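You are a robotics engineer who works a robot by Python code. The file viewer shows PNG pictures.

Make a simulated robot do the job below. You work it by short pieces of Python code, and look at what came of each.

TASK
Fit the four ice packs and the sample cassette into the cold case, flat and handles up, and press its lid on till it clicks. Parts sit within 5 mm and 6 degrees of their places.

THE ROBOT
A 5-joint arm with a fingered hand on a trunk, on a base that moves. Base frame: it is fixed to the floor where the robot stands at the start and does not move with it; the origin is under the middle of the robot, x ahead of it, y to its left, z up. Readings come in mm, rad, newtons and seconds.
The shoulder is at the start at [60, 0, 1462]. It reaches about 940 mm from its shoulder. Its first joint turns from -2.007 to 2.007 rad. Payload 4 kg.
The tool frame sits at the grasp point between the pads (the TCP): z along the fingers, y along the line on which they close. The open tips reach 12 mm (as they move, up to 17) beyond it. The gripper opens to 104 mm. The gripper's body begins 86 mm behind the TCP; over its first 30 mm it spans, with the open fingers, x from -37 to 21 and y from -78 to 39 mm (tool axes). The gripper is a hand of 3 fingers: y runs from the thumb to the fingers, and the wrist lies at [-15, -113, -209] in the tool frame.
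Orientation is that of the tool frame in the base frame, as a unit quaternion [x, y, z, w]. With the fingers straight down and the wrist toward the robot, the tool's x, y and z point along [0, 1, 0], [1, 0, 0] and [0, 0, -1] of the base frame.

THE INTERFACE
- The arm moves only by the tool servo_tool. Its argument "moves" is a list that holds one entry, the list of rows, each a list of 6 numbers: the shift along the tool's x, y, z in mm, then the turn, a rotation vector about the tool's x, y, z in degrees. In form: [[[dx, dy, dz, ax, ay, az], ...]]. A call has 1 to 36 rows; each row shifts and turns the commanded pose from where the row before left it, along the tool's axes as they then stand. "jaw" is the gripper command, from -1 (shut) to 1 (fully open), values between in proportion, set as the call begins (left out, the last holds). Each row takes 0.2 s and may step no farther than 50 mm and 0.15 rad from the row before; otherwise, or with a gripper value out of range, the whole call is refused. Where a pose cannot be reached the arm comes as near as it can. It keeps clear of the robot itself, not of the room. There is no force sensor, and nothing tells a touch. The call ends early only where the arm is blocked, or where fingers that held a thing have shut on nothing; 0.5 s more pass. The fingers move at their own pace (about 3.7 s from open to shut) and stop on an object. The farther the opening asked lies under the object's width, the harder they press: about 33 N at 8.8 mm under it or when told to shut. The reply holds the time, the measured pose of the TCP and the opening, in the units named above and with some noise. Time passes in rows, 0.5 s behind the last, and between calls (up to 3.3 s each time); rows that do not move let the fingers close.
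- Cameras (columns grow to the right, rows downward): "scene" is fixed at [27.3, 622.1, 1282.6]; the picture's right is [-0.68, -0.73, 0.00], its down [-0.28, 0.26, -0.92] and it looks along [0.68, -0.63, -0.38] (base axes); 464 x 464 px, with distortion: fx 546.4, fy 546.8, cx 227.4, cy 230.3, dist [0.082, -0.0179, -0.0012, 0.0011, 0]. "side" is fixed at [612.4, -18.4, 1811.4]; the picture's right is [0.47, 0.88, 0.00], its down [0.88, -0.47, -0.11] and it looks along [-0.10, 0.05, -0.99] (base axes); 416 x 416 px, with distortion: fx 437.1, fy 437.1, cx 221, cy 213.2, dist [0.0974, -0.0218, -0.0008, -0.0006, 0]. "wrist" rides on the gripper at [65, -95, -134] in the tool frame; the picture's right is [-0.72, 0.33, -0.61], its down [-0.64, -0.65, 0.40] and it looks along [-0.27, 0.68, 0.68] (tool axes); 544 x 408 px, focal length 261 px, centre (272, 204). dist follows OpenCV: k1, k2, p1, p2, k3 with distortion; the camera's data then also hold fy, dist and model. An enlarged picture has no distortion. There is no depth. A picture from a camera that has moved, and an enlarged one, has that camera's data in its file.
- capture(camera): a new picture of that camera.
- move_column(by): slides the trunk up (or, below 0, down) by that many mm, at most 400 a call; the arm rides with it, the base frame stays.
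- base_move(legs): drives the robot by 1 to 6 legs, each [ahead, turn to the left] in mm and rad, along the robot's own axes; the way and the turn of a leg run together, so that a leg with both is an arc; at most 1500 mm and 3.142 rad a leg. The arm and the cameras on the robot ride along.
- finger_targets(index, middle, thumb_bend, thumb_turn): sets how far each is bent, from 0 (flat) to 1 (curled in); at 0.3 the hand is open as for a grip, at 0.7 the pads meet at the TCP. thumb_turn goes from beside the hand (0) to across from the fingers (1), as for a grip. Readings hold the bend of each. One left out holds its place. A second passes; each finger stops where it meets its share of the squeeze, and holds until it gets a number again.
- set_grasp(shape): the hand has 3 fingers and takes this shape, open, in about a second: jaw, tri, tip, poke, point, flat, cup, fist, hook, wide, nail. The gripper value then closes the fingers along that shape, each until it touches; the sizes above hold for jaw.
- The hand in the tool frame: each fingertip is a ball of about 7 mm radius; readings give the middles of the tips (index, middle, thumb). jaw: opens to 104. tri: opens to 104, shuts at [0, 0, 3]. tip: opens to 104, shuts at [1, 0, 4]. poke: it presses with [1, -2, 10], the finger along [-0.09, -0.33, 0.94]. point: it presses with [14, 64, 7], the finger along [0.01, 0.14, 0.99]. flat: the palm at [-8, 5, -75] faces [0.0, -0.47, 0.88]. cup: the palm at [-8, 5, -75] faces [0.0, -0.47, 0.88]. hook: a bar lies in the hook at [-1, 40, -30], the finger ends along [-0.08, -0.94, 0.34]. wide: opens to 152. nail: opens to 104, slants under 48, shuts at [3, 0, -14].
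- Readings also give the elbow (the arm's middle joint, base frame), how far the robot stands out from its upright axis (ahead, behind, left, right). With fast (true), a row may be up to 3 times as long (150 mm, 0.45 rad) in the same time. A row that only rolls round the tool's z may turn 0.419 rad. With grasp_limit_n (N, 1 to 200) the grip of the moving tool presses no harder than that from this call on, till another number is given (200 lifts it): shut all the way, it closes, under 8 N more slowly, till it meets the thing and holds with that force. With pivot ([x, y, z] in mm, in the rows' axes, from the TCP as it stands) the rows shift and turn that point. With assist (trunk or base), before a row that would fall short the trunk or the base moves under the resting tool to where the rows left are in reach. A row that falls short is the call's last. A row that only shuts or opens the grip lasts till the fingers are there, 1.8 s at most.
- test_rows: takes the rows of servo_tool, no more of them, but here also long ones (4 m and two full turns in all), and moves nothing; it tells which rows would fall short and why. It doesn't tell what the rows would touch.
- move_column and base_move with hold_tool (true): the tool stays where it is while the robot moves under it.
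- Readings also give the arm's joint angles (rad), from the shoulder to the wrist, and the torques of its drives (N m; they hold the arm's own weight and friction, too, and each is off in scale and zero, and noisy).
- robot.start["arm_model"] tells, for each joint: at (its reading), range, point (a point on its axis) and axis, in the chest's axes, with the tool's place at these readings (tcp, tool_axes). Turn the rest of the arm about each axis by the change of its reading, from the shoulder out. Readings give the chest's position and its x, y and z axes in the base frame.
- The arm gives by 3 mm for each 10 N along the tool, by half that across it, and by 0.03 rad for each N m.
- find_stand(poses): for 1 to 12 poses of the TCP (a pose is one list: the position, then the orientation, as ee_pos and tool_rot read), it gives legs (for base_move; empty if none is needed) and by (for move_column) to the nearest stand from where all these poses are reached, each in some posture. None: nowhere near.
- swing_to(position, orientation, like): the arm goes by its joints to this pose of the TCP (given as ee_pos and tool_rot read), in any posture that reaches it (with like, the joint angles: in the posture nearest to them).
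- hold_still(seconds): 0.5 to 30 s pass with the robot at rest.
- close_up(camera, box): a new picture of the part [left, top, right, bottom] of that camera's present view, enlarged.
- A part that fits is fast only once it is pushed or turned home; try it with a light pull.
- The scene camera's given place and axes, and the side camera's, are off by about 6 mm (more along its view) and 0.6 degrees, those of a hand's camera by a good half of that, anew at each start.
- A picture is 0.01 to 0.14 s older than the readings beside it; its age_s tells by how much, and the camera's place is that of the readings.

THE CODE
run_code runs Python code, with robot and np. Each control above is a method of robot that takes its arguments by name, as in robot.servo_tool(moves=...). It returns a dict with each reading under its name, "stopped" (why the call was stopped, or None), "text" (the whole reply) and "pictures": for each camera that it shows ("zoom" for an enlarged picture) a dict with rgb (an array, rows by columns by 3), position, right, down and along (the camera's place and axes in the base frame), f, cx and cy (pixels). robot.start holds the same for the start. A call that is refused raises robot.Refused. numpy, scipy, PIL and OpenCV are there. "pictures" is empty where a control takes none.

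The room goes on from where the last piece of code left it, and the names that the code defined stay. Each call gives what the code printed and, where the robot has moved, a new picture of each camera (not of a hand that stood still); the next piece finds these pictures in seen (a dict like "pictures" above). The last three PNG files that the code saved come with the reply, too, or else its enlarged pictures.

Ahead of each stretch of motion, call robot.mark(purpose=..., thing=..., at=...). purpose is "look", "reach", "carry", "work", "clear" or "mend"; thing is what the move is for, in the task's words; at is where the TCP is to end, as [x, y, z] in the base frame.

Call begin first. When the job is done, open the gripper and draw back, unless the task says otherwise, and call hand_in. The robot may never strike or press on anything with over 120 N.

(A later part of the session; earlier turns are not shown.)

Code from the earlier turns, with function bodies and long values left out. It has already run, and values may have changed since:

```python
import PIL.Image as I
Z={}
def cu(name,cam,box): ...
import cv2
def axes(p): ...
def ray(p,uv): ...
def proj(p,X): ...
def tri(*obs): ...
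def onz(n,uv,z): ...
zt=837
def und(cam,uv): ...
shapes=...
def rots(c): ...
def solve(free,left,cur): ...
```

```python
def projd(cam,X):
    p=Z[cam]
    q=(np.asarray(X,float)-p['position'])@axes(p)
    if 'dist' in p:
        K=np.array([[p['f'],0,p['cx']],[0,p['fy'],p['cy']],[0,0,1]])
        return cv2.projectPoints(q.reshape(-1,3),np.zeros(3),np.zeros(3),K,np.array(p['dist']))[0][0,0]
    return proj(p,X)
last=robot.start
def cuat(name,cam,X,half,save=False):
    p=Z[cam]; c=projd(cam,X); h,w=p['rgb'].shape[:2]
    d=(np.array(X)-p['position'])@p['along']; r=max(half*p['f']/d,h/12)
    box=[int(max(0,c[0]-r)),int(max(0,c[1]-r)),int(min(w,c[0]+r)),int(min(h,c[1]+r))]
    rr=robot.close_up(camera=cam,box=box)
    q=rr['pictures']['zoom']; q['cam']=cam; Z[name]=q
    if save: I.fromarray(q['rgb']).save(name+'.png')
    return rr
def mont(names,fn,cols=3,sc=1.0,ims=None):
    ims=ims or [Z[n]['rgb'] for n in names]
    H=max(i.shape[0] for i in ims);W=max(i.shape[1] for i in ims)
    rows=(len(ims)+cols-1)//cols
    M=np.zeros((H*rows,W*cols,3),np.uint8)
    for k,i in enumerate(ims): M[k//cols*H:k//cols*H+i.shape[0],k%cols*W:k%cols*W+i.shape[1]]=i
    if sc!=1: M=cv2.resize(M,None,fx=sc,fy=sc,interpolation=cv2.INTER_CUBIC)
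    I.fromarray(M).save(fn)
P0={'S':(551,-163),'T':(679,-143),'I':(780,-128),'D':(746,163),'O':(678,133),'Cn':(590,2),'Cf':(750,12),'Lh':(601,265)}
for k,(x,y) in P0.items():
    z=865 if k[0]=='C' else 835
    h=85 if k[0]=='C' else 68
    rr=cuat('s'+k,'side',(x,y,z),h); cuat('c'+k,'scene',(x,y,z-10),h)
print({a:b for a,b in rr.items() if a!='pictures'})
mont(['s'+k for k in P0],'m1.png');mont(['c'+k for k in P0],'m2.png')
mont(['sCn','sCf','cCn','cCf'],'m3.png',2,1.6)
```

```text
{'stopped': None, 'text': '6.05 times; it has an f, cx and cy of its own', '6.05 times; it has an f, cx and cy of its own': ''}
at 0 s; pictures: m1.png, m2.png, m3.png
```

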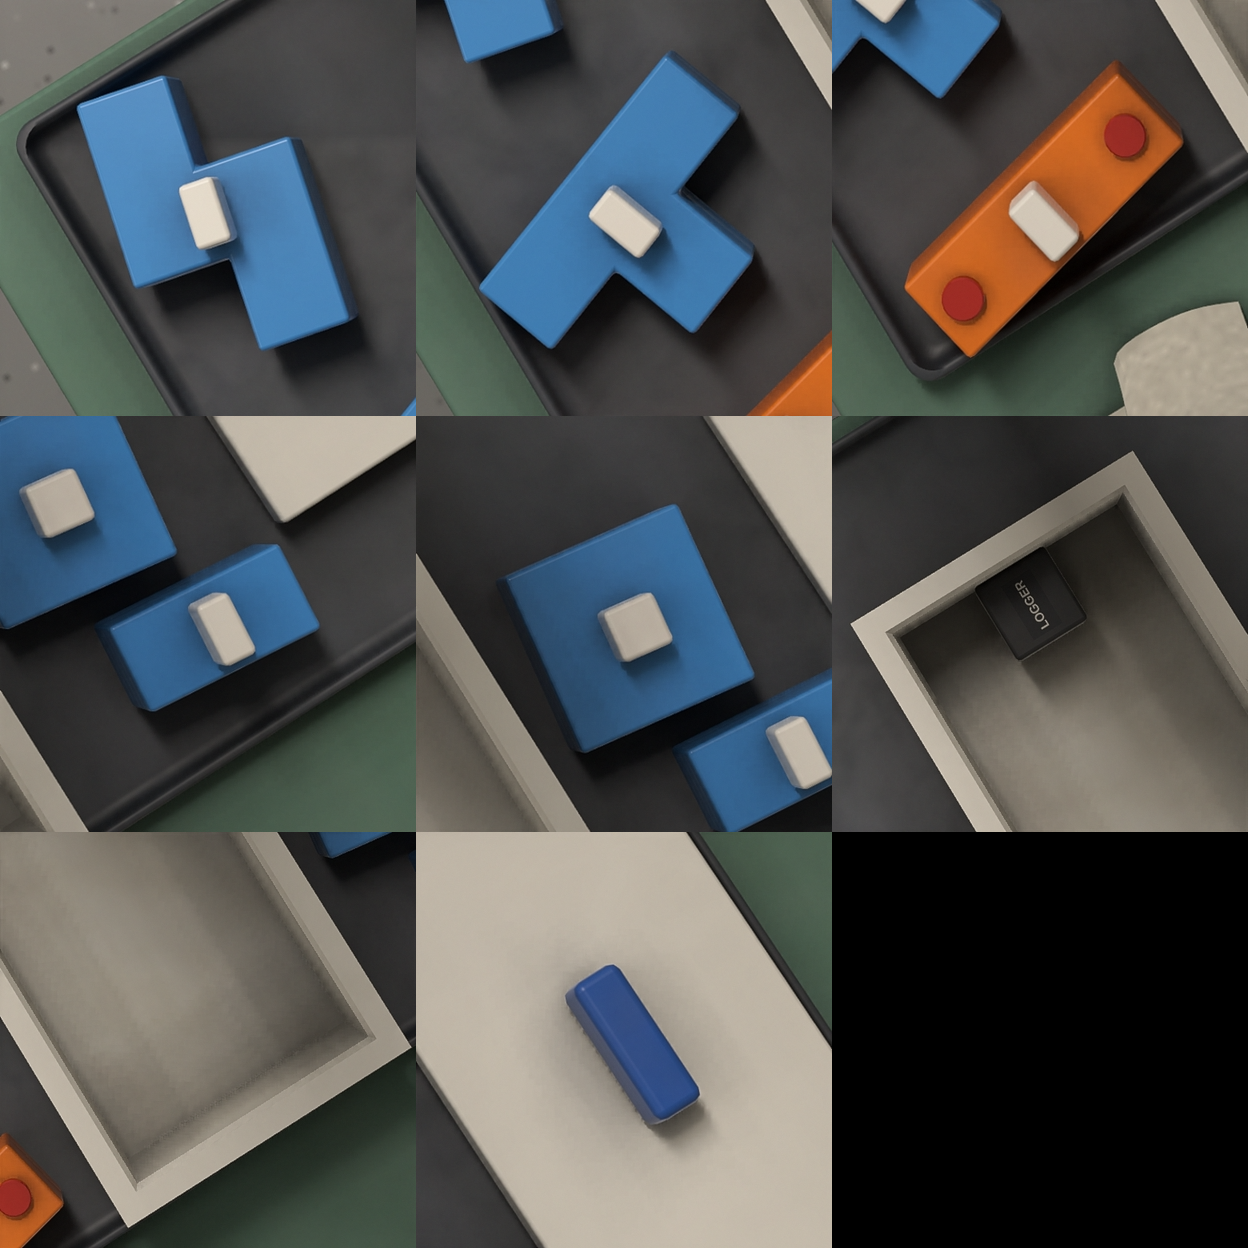

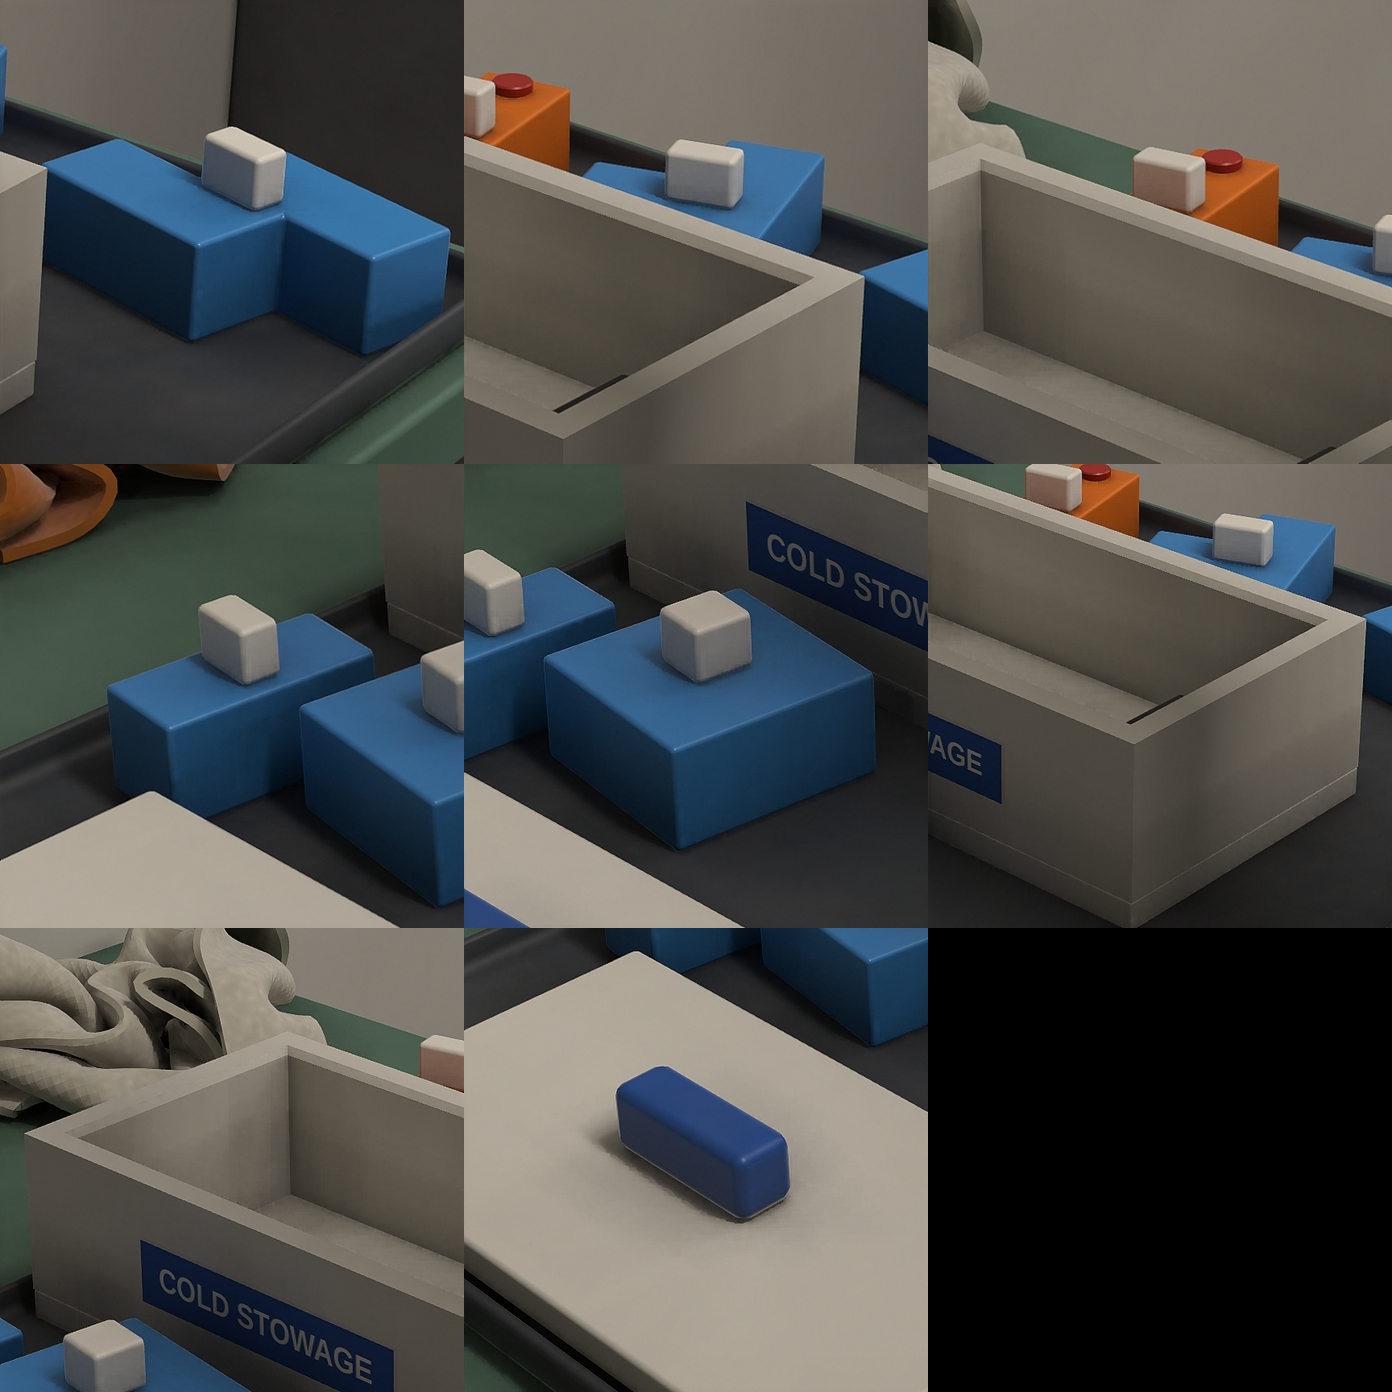

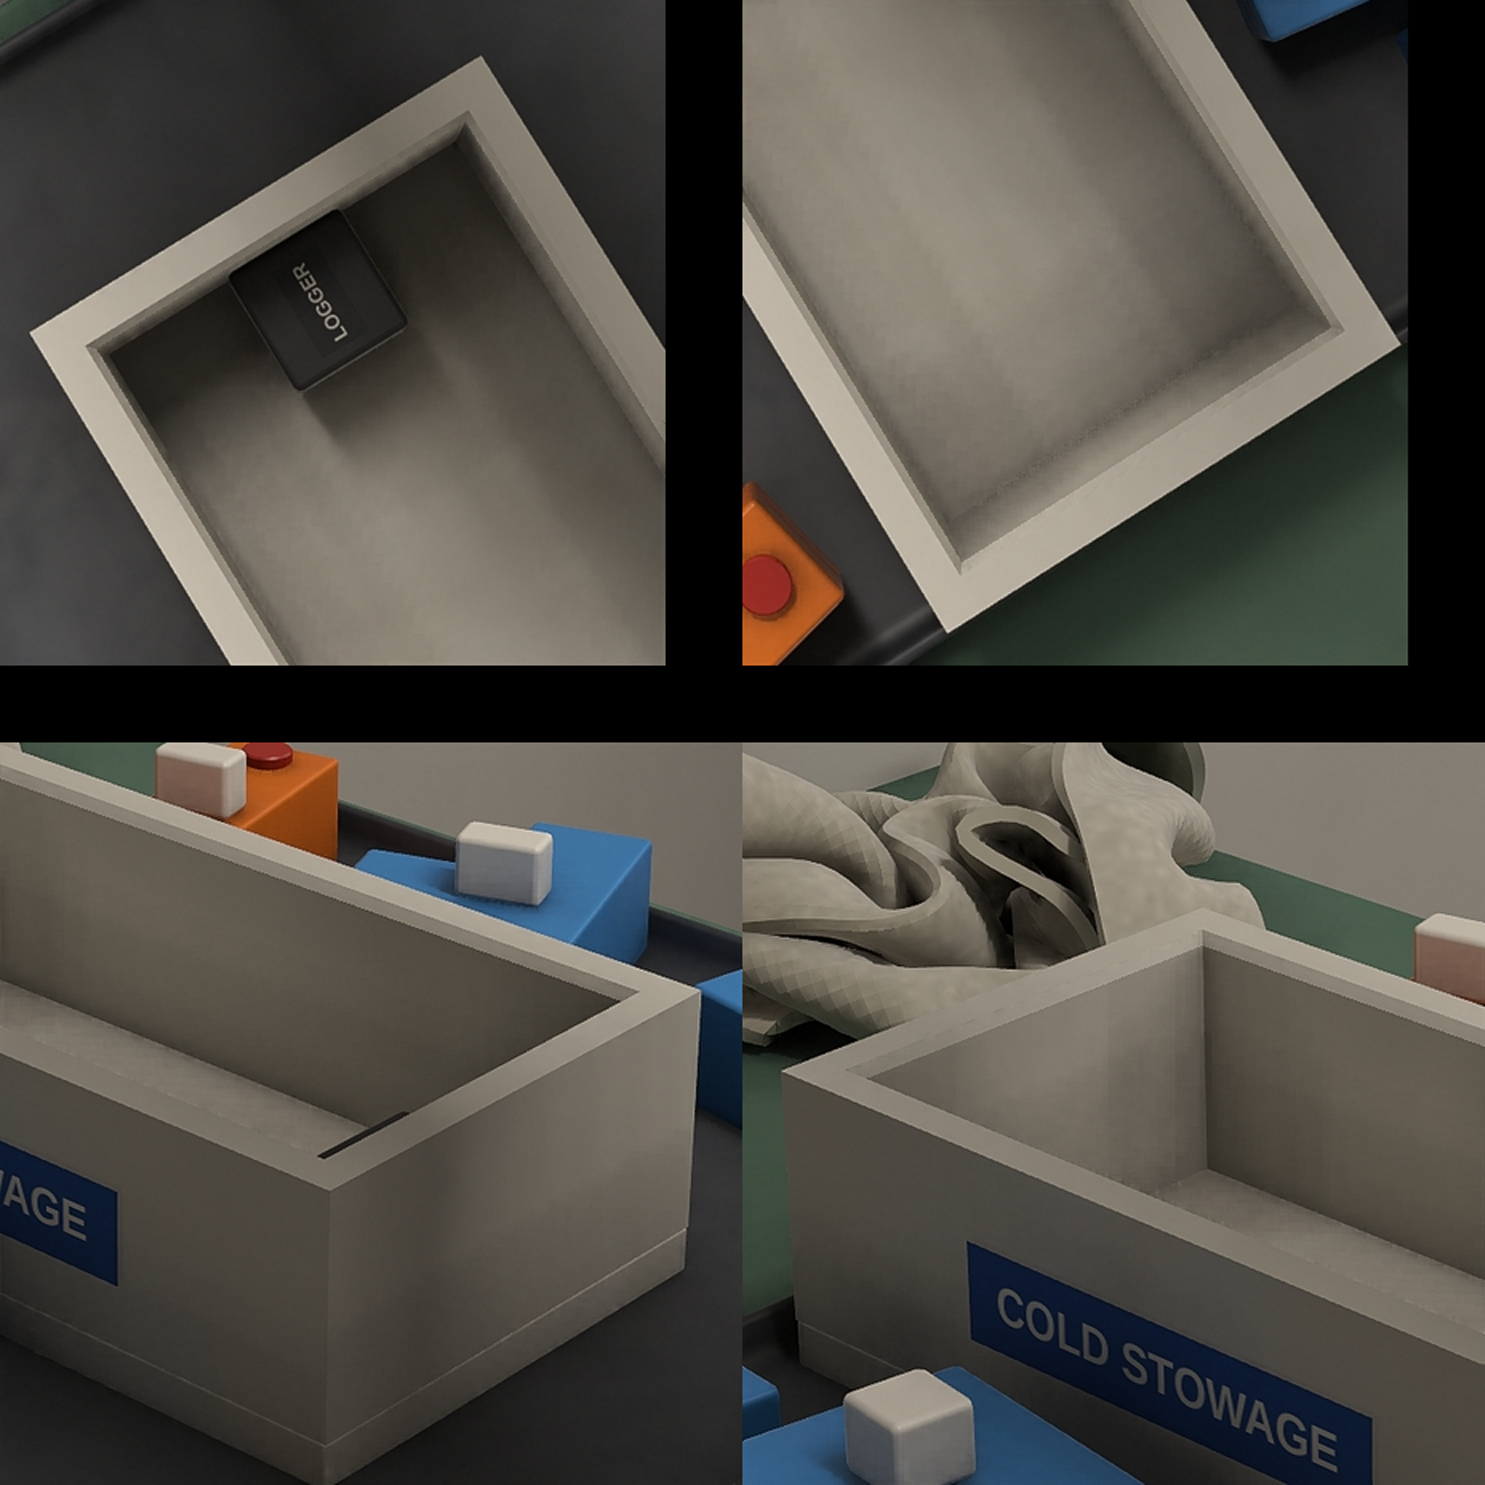

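```python
src=r'''
import numpy as np, cv2
from scipy.spatial.transform import Rotation as Rot
from scipy.optimize import least_squares
from scipy.ndimage import map_coordinates
def T6(v):
    T=np.eye(4);T[:3,3]=v[:3];T[:3,:3]=Rot.from_euler('xyz',v[3:6],degrees=True).as_matrix();return T
def V6(T): return np.r_[T[:3,3],Rot.from_matrix(T[:3,:3]).as_euler('xyz',degrees=True)]
def rect(a,b,cx=0,cy=0): return [(cx-a/2,cy-b/2),(cx+a/2,cy-b/2),(cx+a/2,cy+b/2),(cx-a/2,cy+b/2)]
# part frames: axes as in the packed case, origin under the handle
POLY={'T':[(-1.5,-.75),(1.5,-.75),(1.5,.25),(.5,.25),(.5,1.25),(-.5,1.25),(-.5,.25),(-1.5,.25)],
      'S':[(0,-1.5),(1,-1.5),(1,.5),(0,.5),(0,1.5),(-1,1.5),(-1,-.5),(0,-.5)],
      'I':rect(3,1),'D':rect(2,1),'O':rect(2,2)}
BOX={'T':[(-1.5,-.75,1.5,.25),(-.5,-.75,.5,1.25)],'S':[(0,-1.5,1,.5),(-1,-.5,0,1.5),(-1,-.5,1,.5)],'I':[(-1.5,-.5,1.5,.5)],'D':[(-1,-.5,1,.5)],'O':[(-1,-1,1,1)]}
def inset(P,g):
    P=np.array(P,float);d=np.roll(P,-1,0)-P;d/=np.linalg.norm(d,axis=1)[:,None];n=np.c_[d[:,1],-d[:,0]]
    return P-g*(n+np.roll(n,1,0))
def prism(P,z0,z1,r,tag,bottom=True):
    P=np.array(P,float);N=len(P);E=[];d=np.roll(P,-1,0)-P;d/=np.linalg.norm(d,axis=1)[:,None]
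    for i in range(N):
        a,b=P[i],P[(i+1)%N];n=(d[i,1],-d[i,0],0);m=(d[i-1,1],-d[i-1,0],0)
        E.append((*a,z1,*b,z1,*n,0,0,1,r,tag))
        if bottom:E.append((*a,z0,*b,z0,*n,0,0,-1,r,tag))
        if d[i-1,0]*d[i,1]-d[i-1,1]*d[i,0]>0:E.append((*a,z0,*a,z1,*n,*m,r,tag))
    return E
def geom(o,p):
    c,g,H=p['pc'];hw,hl,hh,ho=p['h']
    if o in POLY:
        if o=='I': g=p['pi'][0];H=p['pi'][1]
        a,b=(ho,ho) if o=='O' else (hw,hl); cy=p['ty'][0] if o=='T' else 0
        E=prism(inset(np.array(POLY[o])*c,g),0,H,1.2,2 if o=='I' else 1)+prism(rect(a,b,0,cy),H,H+hh,2.3,3,False)
        B=[(x0*c+g,y0*c+g,0,x1*c-g,y1*c-g,H) for x0,y0,x1,y1 in BOX[o]]+[(-a/2,cy-b/2,H,a/2,cy+b/2,H+hh)]
        if o=='I':B+=[(s*c-8,-8,H,s*c+8,8,H+3) for s in(-1,1)]
    elif o=='C':
        L,W,Hc,t,ch,fl=p['cd']
        E=prism(rect(L,W),10,Hc,0,4,False)+[e for e in prism(rect(L-1,W-1),0,10,0,5) if e[5]==0]
        E+=[e for e in prism(rect(L-2*t,W-2*t)[::-1],fl,Hc-ch,0,6,False)]
        B=[(-L/2,-W/2,0,L/2,W/2,fl)]
        for tt,zz in((t,Hc-ch),(t-3,Hc)):B+=[(-L/2,-W/2,0,L/2,-W/2+tt,zz),(-L/2,W/2-tt,0,L/2,W/2,zz),(-L/2,-W/2,0,-L/2+tt,W/2,zz),(L/2-tt,-W/2,0,L/2,W/2,zz)]
        lx,lw,lh=p['lg'];E+=prism(rect(lw,lw,lx,0),fl,lh,1.2,7,False);B+=[(lx-lw/2,-lw/2,fl,lx+lw/2,lw/2,lh)]
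    elif o=='L':
        L,W,z0,z1,a,b,h=p['ld']
        E=prism(rect(L,W),z0,z1,1.5,4)+prism(rect(a,b),z1,z1+h,3.5,1,False)
        B=[(-L/2,-W/2,z0,L/2,W/2,z1),(-a/2,-b/2,z1,a/2,b/2,z1+h)]
    return np.array(E,float),np.array(B,float)
def picT(q):
    M=np.array([q['right'],q['down'],q['along']]).T;u,s,vt=np.linalg.svd(M);T=np.eye(4);T[:3,:3]=u@vt;T[:3,3]=q['position'];return T
def camT(v,p):
    if 'T0' not in v: v['T0']=picT(v)
    T=v['T0']@T6(p[v['cam']])
    if v.get('shot'):T=T@T6(p[v['shot']])
    return T
def objT(key,p):
    v=p[key]
    if len(v)==3:return T6([v[0],v[1],p['z0'][0]+(p['cd'][5] if 'in' in key else 0),0,0,v[2]])
    return T6(v)
def pr(v,q): return np.stack([v['cx']+v['f']*q[...,0]/q[...,2],v['cy']+v['f']*q[...,1]/q[...,2]],-1)-0.5
def lines(v,E,M):
    R=M[:3,:3];t=M[:3,3];n1=E[:,6:9]@R.T;n2=E[:,9:12]@R.T;r=E[:,12:13]
    A=E[:,0:3]@R.T+t-r*(n1+n2);B=E[:,3:6]@R.T+t-r*(n1+n2)
    N=np.cross(A,B);N/=np.linalg.norm(N,axis=1)[:,None]
    return A,B,n1,n2,r,N
def samples(v,p,objs=None,step=7):
    Tc=camT(v,p);Ti=np.linalg.inv(Tc);G={o:geom(o,p) for o in v['poses']};Ms={o:Ti@objT(k,p) for o,k in v['poses'].items()};Mi={o:np.linalg.inv(m) for o,m in Ms.items()}
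    h,w=v['rgb'].shape[:2];out={}
    for o in v['poses']:
        if objs and o not in objs:continue
        E=G[o][0];A,B,n1,n2,r,N=lines(v,E,Ms[o]);rows=[]
        for i in range(len(E)):
            mid=(A[i]+B[i])/2;u=mid/np.linalg.norm(mid);f1=-n1[i]@u;f2=-n2[i]@u
            if max(f1,f2)<=0 or min(A[i,2],B[i,2])<15:continue
            sil=min(f1,f2)<=0;tag=E[i,13]
            if not sil and r[i,0]>0 and not v.get('crease'):continue
            sg=np.sign(N[i]@(n1[i]+n2[i])) if sil else 0
            off=r[i]*(sg*N[i] if sil else (n1[i]+n2[i])/2**.5)
            a,b=A[i]+off,B[i]+off;pa,pb=pr(v,a),pr(v,b);Lp=np.linalg.norm(pb-pa);Lm=np.linalg.norm(b-a)
            m=min(.45,(r[i,0]+1.2)/Lm);n=int(min(600,Lp*(1-2*m)/step))
            if n<1:continue
            s=m+(1-2*m)*(np.arange(n)+.5)/n;X=a+s[:,None]*(b-a);uv=pr(v,X)
            ok=(uv[:,0]>6)&(uv[:,0]<w-7)&(uv[:,1]>6)&(uv[:,1]<h-7)
            if not ok.any():continue
            X=X[ok]+(n1[i]+n2[i])*(r[i,0]+.6);uv=uv[ok];vis=np.ones(len(X),bool)
            for o2 in G:
                O=Mi[o2][:3,3];D=X@Mi[o2][:3,:3].T+1e-9;Bx=G[o2][1]
                t0=(Bx[None,:,:3]-O)/D[:,None];t1=(Bx[None,:,3:]-O)/D[:,None]
                lo=np.minimum(t0,t1).max(2);hi=np.maximum(t0,t1).min(2);vis&=~((lo<hi)&(lo<1)&(hi>0)).any(1)
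            nn=N[i,:2]/np.linalg.norm(N[i,:2])*(sg or 1)
            for x in uv[vis]:rows.append((i,sg,*x,*nn,tag))
        if rows:out[o]=np.array(rows)
    return out
def measure(v,p,w,objs=None):
    if 'fl' not in v:v['fl']=cv2.GaussianBlur(v['rgb'].astype(np.float32),(0,0),.7)
    out={}
    for o,S in samples(v,p,objs).items():
        uv=S[:,2:4];n=S[:,4:6];t=np.c_[-n[:,1],n[:,0]];ds=np.arange(-w-3,w+3.01,.5)
        Q=uv[:,None,None]+ds[None,:,None,None]*n[:,None,None]+np.arange(-3,4,1.5)[None,None,:,None]*t[:,None,None]
        pf=np.stack([map_coordinates(v['fl'][...,c],[Q[...,1],Q[...,0]],order=1,mode='nearest').mean(2) for c in range(3)],-1)
        g=np.zeros(pf.shape[:2]);g[:,1:-1]=np.linalg.norm(pf[:,2:]-pf[:,:-2],axis=2)
        inn=np.roll(pf,5,1);ou=np.roll(pf,-5,1);tag=S[:,6:7];sil=S[:,1:2]!=0
        blue=lambda c:(c[...,2]>1.45*c[...,0]+6);org=lambda c:(c[...,0]>1.9*c[...,2]+12)
        ok=np.where(tag==1,blue(inn),np.where(tag==2,org(inn),np.where(tag==7,inn.mean(2)<ou.mean(2),(inn.mean(2)>45)&~blue(inn)&~org(inn))))
        pk=(g>=np.roll(g,1,1))&(g>=np.roll(g,-1,1))&(abs(ds)<=w)&ok
        sc=g*pk*np.exp(-.5*(ds/(.8*w))**2);k=sc.argmax(1).clip(1,len(ds)-2);ii=np.arange(len(k))
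        good=(sc[ii,k]>3.5)
        a,b,c=g[ii,k-1],g[ii,k],g[ii,k+1];d=ds[k]+.25*(a-c)/np.minimum(a-2*b+c,-1e-6)
        x=uv+d[:,None]*n
        for poly in v.get('mask',[]):
            good&=np.array([cv2.pointPolygonTest(np.array(poly,np.float32),(float(q[0]),float(q[1])),False)<0 for q in uv])
        if good.any():out[o]=np.c_[S[:,:2],x,S[:,6]][good]
    return out
def resid(v,ms,p,G):
    Ti=np.linalg.inv(camT(v,p));R=[]
    for o,m in ms.items():
        A,B,n1,n2,r,N=lines(v,G[o],Ti@objT(v['poses'][o],p));i=m[:,0].astype(int);sg=m[:,1:2]
        off=r[i]*np.where(sg!=0,sg*N[i],(n1[i]+n2[i])/2**.5);NN=np.cross(A[i]+off,B[i]+off);NN/=np.linalg.norm(NN[:,:2],axis=1)[:,None]
        R.append(NN[:,0]*(m[:,2]+.5-v['cx'])+NN[:,1]*(m[:,3]+.5-v['cy'])+NN[:,2]*v['f'])
    return np.concatenate(R) if R else np.zeros(0)
def fit(views,p,free,prior,ws=(10,6,3,2),objs=None,extra=None,verbose=True):
    p={k:np.array(x,float) for k,x in p.items()};sz=[len(p[k]) for k in free];ix=np.r_[0,np.cumsum(sz)]
    def un(x):
        q=dict(p)
        for j,k in enumerate(free):q[k]=x[ix[j]:ix[j+1]]
        return q
    for w in ws:
        MS=[measure(v,p,w,objs) for v in views];os_={o for m in MS for o in m};s=max(.6,w/4)
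        def f(x):
            q=un(x);G={o:geom(o,q)[0] for o in os_};r=np.concatenate([resid(v,m,q,G) for v,m in zip(views,MS)])
            r=np.sign(r)*np.sqrt(np.log1p((r/s)**2))*.5
            return np.concatenate([r]+[(q[k]-prior[k][0])/prior[k][1] for k in free if k in prior]+([extra(q)] if extra else []))
        sol=least_squares(f,np.concatenate([p[k] for k in free]),max_nfev=8,x_scale=1.0);p=un(sol.x)
    sd=np.sqrt(np.diag(np.linalg.pinv(sol.jac.T@sol.jac)));G={o:geom(o,p)[0] for o in os_}
    if verbose:
        rs=[resid(v,m,p,G) for v,m in zip(views,MS)];print('n/med',[(len(r),round(float(np.median(abs(r))),2)) for r in rs if len(r)])
        for j,k in enumerate(free):print(k,p[k],'+-',sd[ix[j]:ix[j+1]])
    return p
def overlay(v,p,objs=None,sc=1.5):
    im=cv2.resize(v['rgb'],None,fx=sc,fy=sc,interpolation=cv2.INTER_CUBIC)
    for o,S in samples(dict(v,crease=True),p,objs,5).items():
        for s in S:cv2.circle(im,(int(((s[2]+.5)*sc-.5)*16),int(((s[3]+.5)*sc-.5)*16)),12,(255,255,0) if s[1] else (255,0,255),-1,cv2.LINE_AA,4)
    return im
'''
open('fitlib.py','w').write(src);exec(src)
par=dict(pc=[36,1,38],pi=[1,38],h=[13,23,18,20],ty=[0],cd=[242,133,78,11.5,2,10],lg=[-90,34,40],ld=[241,132,12,22,55,19,22],z0=[799],
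 scene=[0]*6,side=[0]*6,wrist=[0]*6,
 T0=[679.5,-143,-67],S0=[551,-163,82],I0=[780,-127.5,105.5],D0=[745.7,163,88],O0=[678,132.5,-5],C0=[669.5,7.5,3.4],L0=[601,265.5,3.8])
prior={'scene':(np.zeros(6),np.array([4,4,7,.45,.45,.45])),'side':(np.zeros(6),np.array([4,4,7,.45,.45,.45])),'wrist':(np.zeros(6),np.array([2.2,2.2,4,.25,.25,.25]))}
for k in ['pc','pi','h','ty','cd','lg','ld']:prior[k]=(np.array(par[k],float),4.)
cur={o:o+'0' for o in 'TSIDOCL'}
for n,q in Z.items():
    if n in('scene','side','wrist'):continue
    q['cam']={'s':'side','c':'scene','w':'wrist'}[n[0]];q['poses']=dict(cur)
V0=['s'+k for k in P0]+['c'+k for k in P0]+['s_lid','c_all','c_case','s_case']
import time;t=time.time()
shape_keys=['pc','pi','h','ty','cd','lg','ld']
par=fit([Z[n] for n in V0],par,['scene','side','z0']+list(cur.values()),prior,ws=(12,8))
par=fit([Z[n] for n in V0],par,['scene','side','z0']+shape_keys+list(cur.values()),prior,ws=(7,4,2.5))
print(time.time()-t)
mont(None,'m1.png',ims=[overlay(Z[n],par,sc=1.2) for n in V0[:8]+['s_lid']]);mont(None,'m2.png',ims=[overlay(Z[n],par,sc=1.1) for n in V0[8:16]+['c_all']])
mont(None,'m3.png',2,ims=[overlay(Z[n],par) for n in ['w_case','w_lid']])
```

```text
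n/med [(107, 1.09), (184, 0.86), (184, 0.5), (206, 0.67), (248, 0.69), (234, 0.9), (243, 0.83), (89, 0.66), (111, 0.4), (318, 1.01), (262, 1.52), (201, 1.27), (213, 1.33), (362, 1.05), (319, 1.36), (145, 1.11), (202, 0.6), (274, 0.46), (388, 0.69), (411, 0.53)]
scene [ 1.37 -1.66  6.47  0.25 -0.1   0.48] +- [3.43 3.46 4.   0.04 0.24 0.1 ]
side [ 1.99 -2.05  2.94 -0.73 -0.34  0.16] +- [3.41 3.52 3.68 0.16 0.12 0.26]
z0 [801.34] +- [3.69]
T0 [ 687.16 -151.45  -67.15] +- [4.3  3.77 0.36]
S0 [ 558.27 -170.1    80.84] +- [4.34 3.55 0.39]
I0 [ 787.62 -136.51  106.16] +- [4.32 4.   0.35]
D0 [753.36 154.56  87.84] +- [3.8  3.89 0.52]
O0 [685.32 123.96  -4.38] +- [3.81 3.74 0.44]
C0 [676.34   0.14   3.31] +- [3.96 3.7  0.26]
L0 [609.95 256.63   3.67] +- [3.71 3.62 0.29]
n/med [(106, 0.22), (176, 0.15), (172, 0.15), (204, 0.12), (245, 0.1), (220, 0.1), (233, 0.09), (93, 0.06), (169, 0.2), (323, 0.23), (247, 0.11), (211, 0.24), (247, 0.12), (358, 0.1), (307, 0.07), (175, 0.06), (194, 0.07), (264, 0.1), (388, 0.1), (387, 0.09)]
scene [-0.49 -0.8  -1.42  0.02 -0.22  0.47] +- [3.38 3.7  4.77 0.01 0.23 0.09]
side [-0.49  0.14  2.6  -0.14  0.13 -0.09] +- [3.41 3.67 4.77 0.09 0.06 0.24]
z0 [804.] +- [4.69]
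pc [36.03  0.71 33.3 ] +- [0.22 0.05 0.2 ]
pi [ 0.68 33.33] +- [0.05 0.24]
h [13.11 24.15 18.35 20.01] +- [0.16 0.2  0.14 0.17]
ty [-0.09] +- [0.12]
cd [242.14 133.85  73.66  12.26   2.89  10.  ] +- [1.44 0.79 0.44 0.08 0.05 4.  ]
lg [-90.    34.4   40.03] +- [4.   0.59 3.99]
ld [241.67 133.26  16.98  19.28  59.48  19.38  22.05] +- [1.43 0.79 0.28 0.14 0.46 0.25 0.21]
T0 [ 683.45 -141.94  -67.  ] +- [4.16 4.13 0.25]
S0 [ 554.84 -161.21   81.05] +- [3.94 4.02 0.26]
I0 [ 783.52 -126.29  106.35] +- [4.43 4.27 0.26]
D0 [748.98 164.04  87.92] +- [3.94 3.71 0.28]
O0 [681.09 133.33  -4.69] +- [3.76 3.59 0.26]
C0 [672.81   8.77   3.5 ] +- [3.86 3.73 0.24]
L0 [604.42 266.44   4.05] +- [3.52 3.46 0.25]
28.12407875061035
at 0 s; pictures: m1.png, m2.png, m3.png
```

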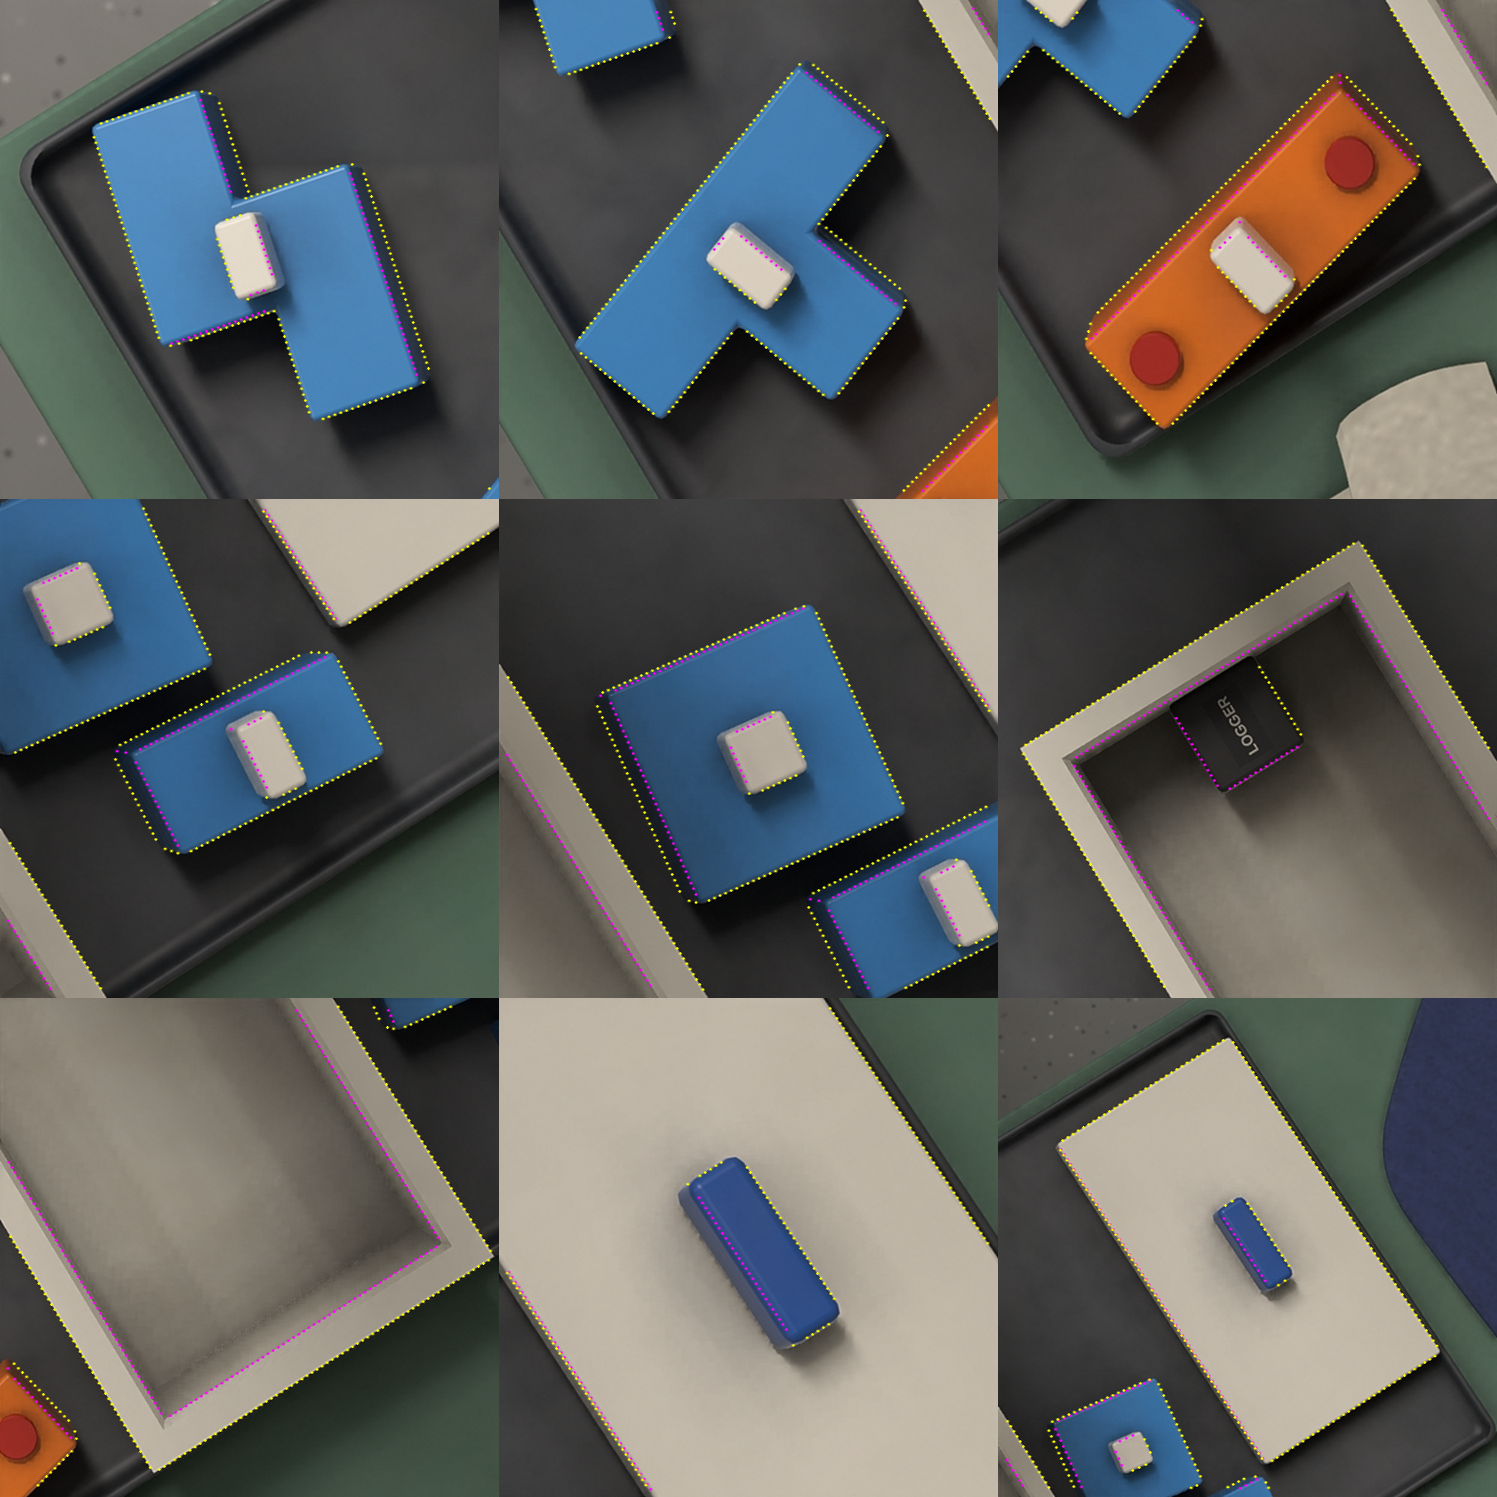

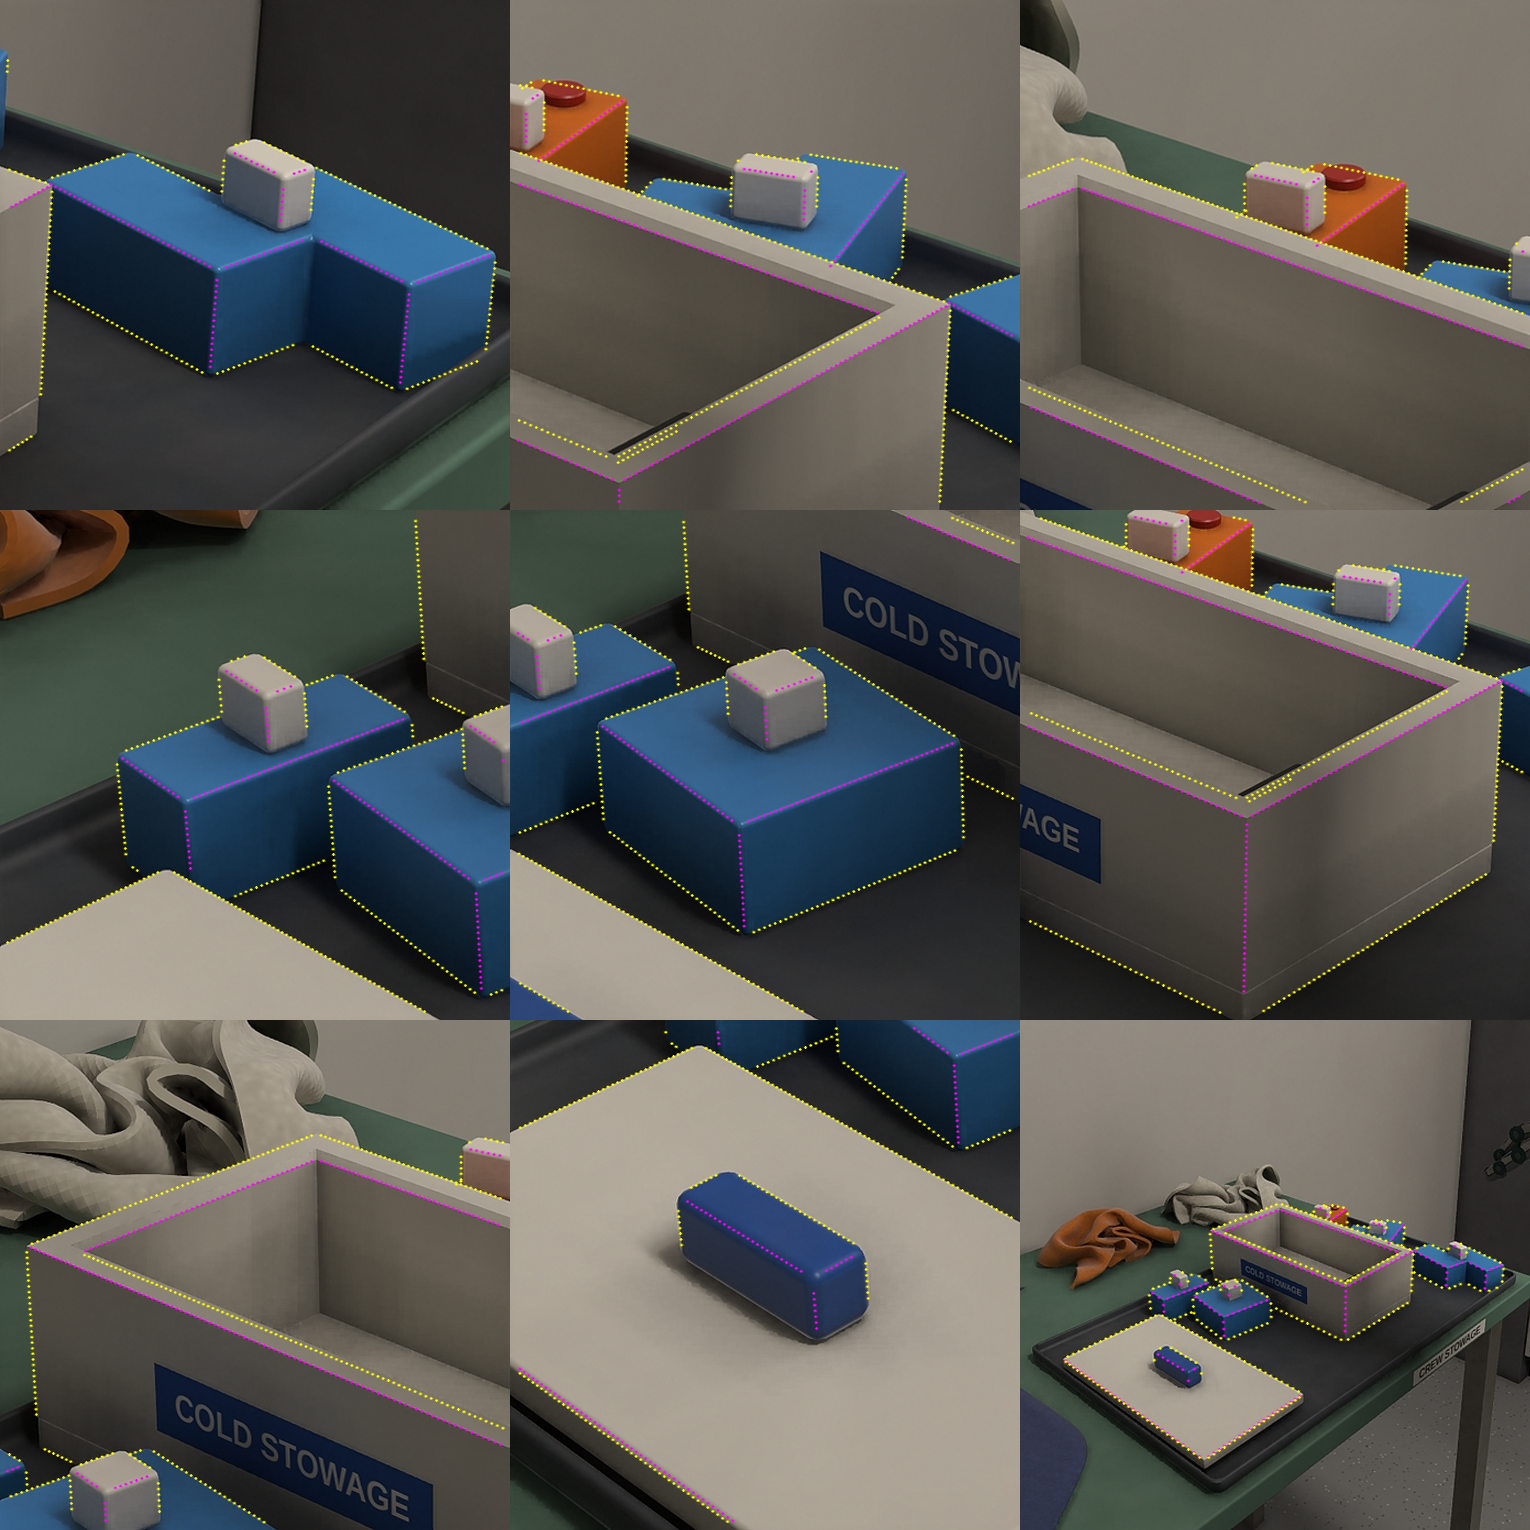

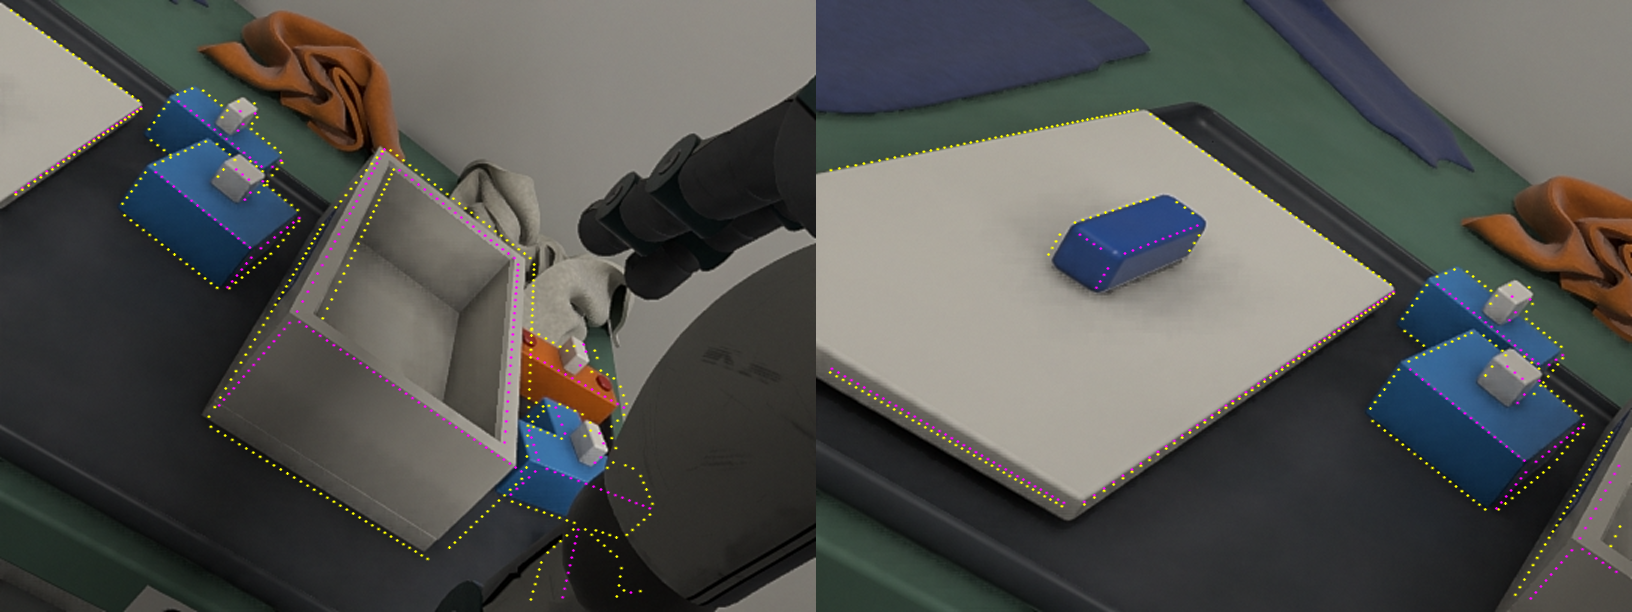

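```python
src=src.replace("if not sil and r[i,0]>0 and","if sil and tag==6 and min(f1,f2)<-.6:continue\n            if not sil and r[i,0]>0 and")
open('fitlib.py','w').write(src);exec(src)
par['ld'][2]=10;prior['ld'][0][2]=10;par['lg'][2]=43.3;prior['lg'][0][2]=43.3
def shot(k):
    par[k]=np.zeros(6);prior[k]=(np.zeros(6),np.array([.5,.5,.5,.12,.12,.12]))
shot('k0')
for n in ['w_case','w_lid','w_legs']:Z[n]['shot']='k0'
Z['w_case']['mask']=[[(400,310),(420,220),(544,150),(544,408),(280,408),(370,345)]]
Z['w_legs']['mask']=[[(255,220),(300,180),(350,130),(440,60),(470,0),(544,0),(544,190),(430,200),(400,255),(300,300),(260,290)]]
W0=['w_case','w_lid','w_legs']
par=fit([Z[n] for n in W0],par,['wrist'],{},ws=(12,8,4,2),objs='COD')
VB=['sS','sT','sI','sO','sD','cS','cT','cD','cO','cCn','cCf','cLh','s_lid','c_all','s_case']
par=fit([Z[n] for n in VB+W0],par,['scene','side','wrist','k0','z0']+shape_keys+list(cur.values()),prior,ws=(4,2))
def cal(n):
    v=dict(Z[n]);T=camT(Z[n],par);v.update(position=T[:3,3],right=T[:3,0],down=T[:3,1],along=T[:3,2]);return v
TC=objT('C0',par);L,W,Hc,t_,ch,fl=par['cd']
for f_ in (8,10,12): print(f_,proj(cal('cCf'),(TC@[L/2-t_,-W/2+t_,f_,1])[:3]),proj(cal('cI'),(TC@[L/2-t_,-W/2+t_,f_,1])[:3]),proj(cal('w_case'),(TC@[L/2-t_,-W/2+t_,f_,1])[:3]))
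print('seen',(1208-742.4)/1.6,(1168-742.4)/1.6,(984-928,331),(306,208))
def isect(a,ua,b,ub):
    o1,d1=ray(cal(a),ua);o2,d2=ray(cal(b),ub);s=np.linalg.solve(np.c_[d1[:2],-d2[:2]],o2[:2]-o1[:2]);return o1[:2]+s[0]*d1[:2]
print('leg',isect('c_floor',(185,300),'w_legs',(276,352)),isect('c_floor',(241,300),'w_legs',(347,362)))
print('base top/column',[(uv,z,onz(cal('s_robot'),uv,z)[:2]) for uv in [(161,224),(146,200),(218,196)] for z in(150,250)])
print('base rim',[(uv,z,onz(cal('s_robot'),uv,z)[:2]) for uv in [(275,366),(347,326),(381,262),(200,364),(130,322),(97,250)] for z in(30,120)])
cu('s_col','side',[10,0,150,130])
mont(None,'m3.png',2,ims=[overlay(Z[n],par) for n in ['w_case','w_lid']])
```

```text
n/med [(239, 0.14), (98, 0.21), (62, 0.13)]
wrist [  2.56   2.31 -11.29   0.12   0.4   -0.26] +- [0.62 0.63 0.41 0.07 0.07 0.06]
n/med [(105, 0.21), (176, 0.14), (172, 0.11), (247, 0.08), (205, 0.06), (170, 0.21), (296, 0.14), (211, 0.19), (239, 0.1), (355, 0.08), (262, 0.05), (169, 0.17), (194, 0.11), (251, 0.09), (387, 0.1), (302, 0.14), (238, 0.16), (100, 0.12)]
scene [-2.77 -0.43  3.04  0.02 -0.33  0.44] +- [2.54 1.98 3.98 0.02 0.17 0.07]
side [ 2.98  2.49  5.41 -0.24  0.12 -0.19] +- [2.35 2.92 4.2  0.08 0.06 0.18]
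wrist [ 1.04  0.8  -5.49  0.1   0.25 -0.2 ] +- [1.82 1.9  2.72 0.15 0.15 0.12]
k0 [ 0.05  0.04 -0.09  0.02  0.06 -0.05] +- [0.5  0.5  0.5  0.11 0.11 0.11]
z0 [802.75] +- [2.73]
pc [35.98  0.71 33.18] +- [0.2  0.05 0.18]
pi [ 0.67 33.15] +- [0.06 0.25]
h [13.13 24.09 18.31 19.98] +- [0.16 0.2  0.13 0.17]
ty [-0.1] +- [0.12]
cd [241.78 133.56  73.54  12.17   2.97  10.  ] +- [1.3  0.72 0.4  0.08 0.06 4.  ]
lg [-89.15  34.14  44.32] +- [3.08 1.65 2.6 ]
ld [241.54 133.06   8.09  19.06  59.36  19.28  22.07] +- [1.31 0.72 0.26 0.13 0.51 0.31 0.22]
T0 [ 688.34 -140.27  -66.91] +- [3.44 2.74 0.2 ]
S0 [ 559.97 -159.69   81.15] +- [3.09 2.63 0.2 ]
I0 [ 788.26 -124.49  106.44] +- [3.78 2.87 0.2 ]
D0 [753.23 165.28  88.03] +- [3.46 2.53 0.22]
O0 [685.49 134.5   -4.57] +- [3.22 2.38 0.21]
C0 [677.34  10.24   3.59] +- [3.25 2.42 0.18]
L0 [608.71 267.07   4.16] +- [2.97 2.4  0.19]
8 [290.8  274.57] [ 55.99 340.47] [304.17 210.71]
10 [290.7  269.95] [ 55.88 335.14] [305.29 209.53]
12 [290.61 265.33] [ 55.78 329.8 ] [306.41 208.34]
seen 291.0 266.0 (56, 331) (306, 208)
leg [ 552.12 -190.39] [ 502.34 -197.  ]
base top/column [((161, 224), 150, array([ -72.82, -146.88])), ((161, 224), 250, array([ -31.25, -139.01])), ((146, 200), 150, array([-132.15, -151.45])), ((146, 200), 250, array([ -87.  , -143.31])), ((218, 196), 150, array([-71.07, -18.45])), ((218, 196), 250, array([-29.61, -18.34]))]
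base rim [((275, 366), 30, array([270.93, -80.38])), ((275, 366), 120, array([288.39, -77.15])), ((347, 326), 30, array([266.26,  95.62])), ((347, 326), 120, array([283.96,  89.93])), ((381, 262), 30, array([176.26, 226.13])), ((381, 262), 120, array([198.52, 213.83])), ((200, 364), 30, array([ 192.04, -219.62])), ((200, 364), 120, array([ 213.5 , -209.34])), ((130, 322), 30, array([  40.21, -311.22])), ((130, 322), 120, array([  69.37, -296.29])), ((97, 250), 30, array([-135.65, -304.39])), ((97, 250), 120, array([ -97.59, -289.81]))]
s_col (416, 416, 3) {'position': array([ 612.4,  -18.4, 1811.4]), 'right': array([0.47, 0.88, 0.  ]), 'down': array([ 0.88, -0.47, -0.11]), 'along': array([-0.1 ,  0.05, -0.99]), 'f': 1331.4, 'cx': 626.9, 'cy': 648.4, 'age_s': 0.037}
at 0 s; pictures: s_col.png, m3.png
```

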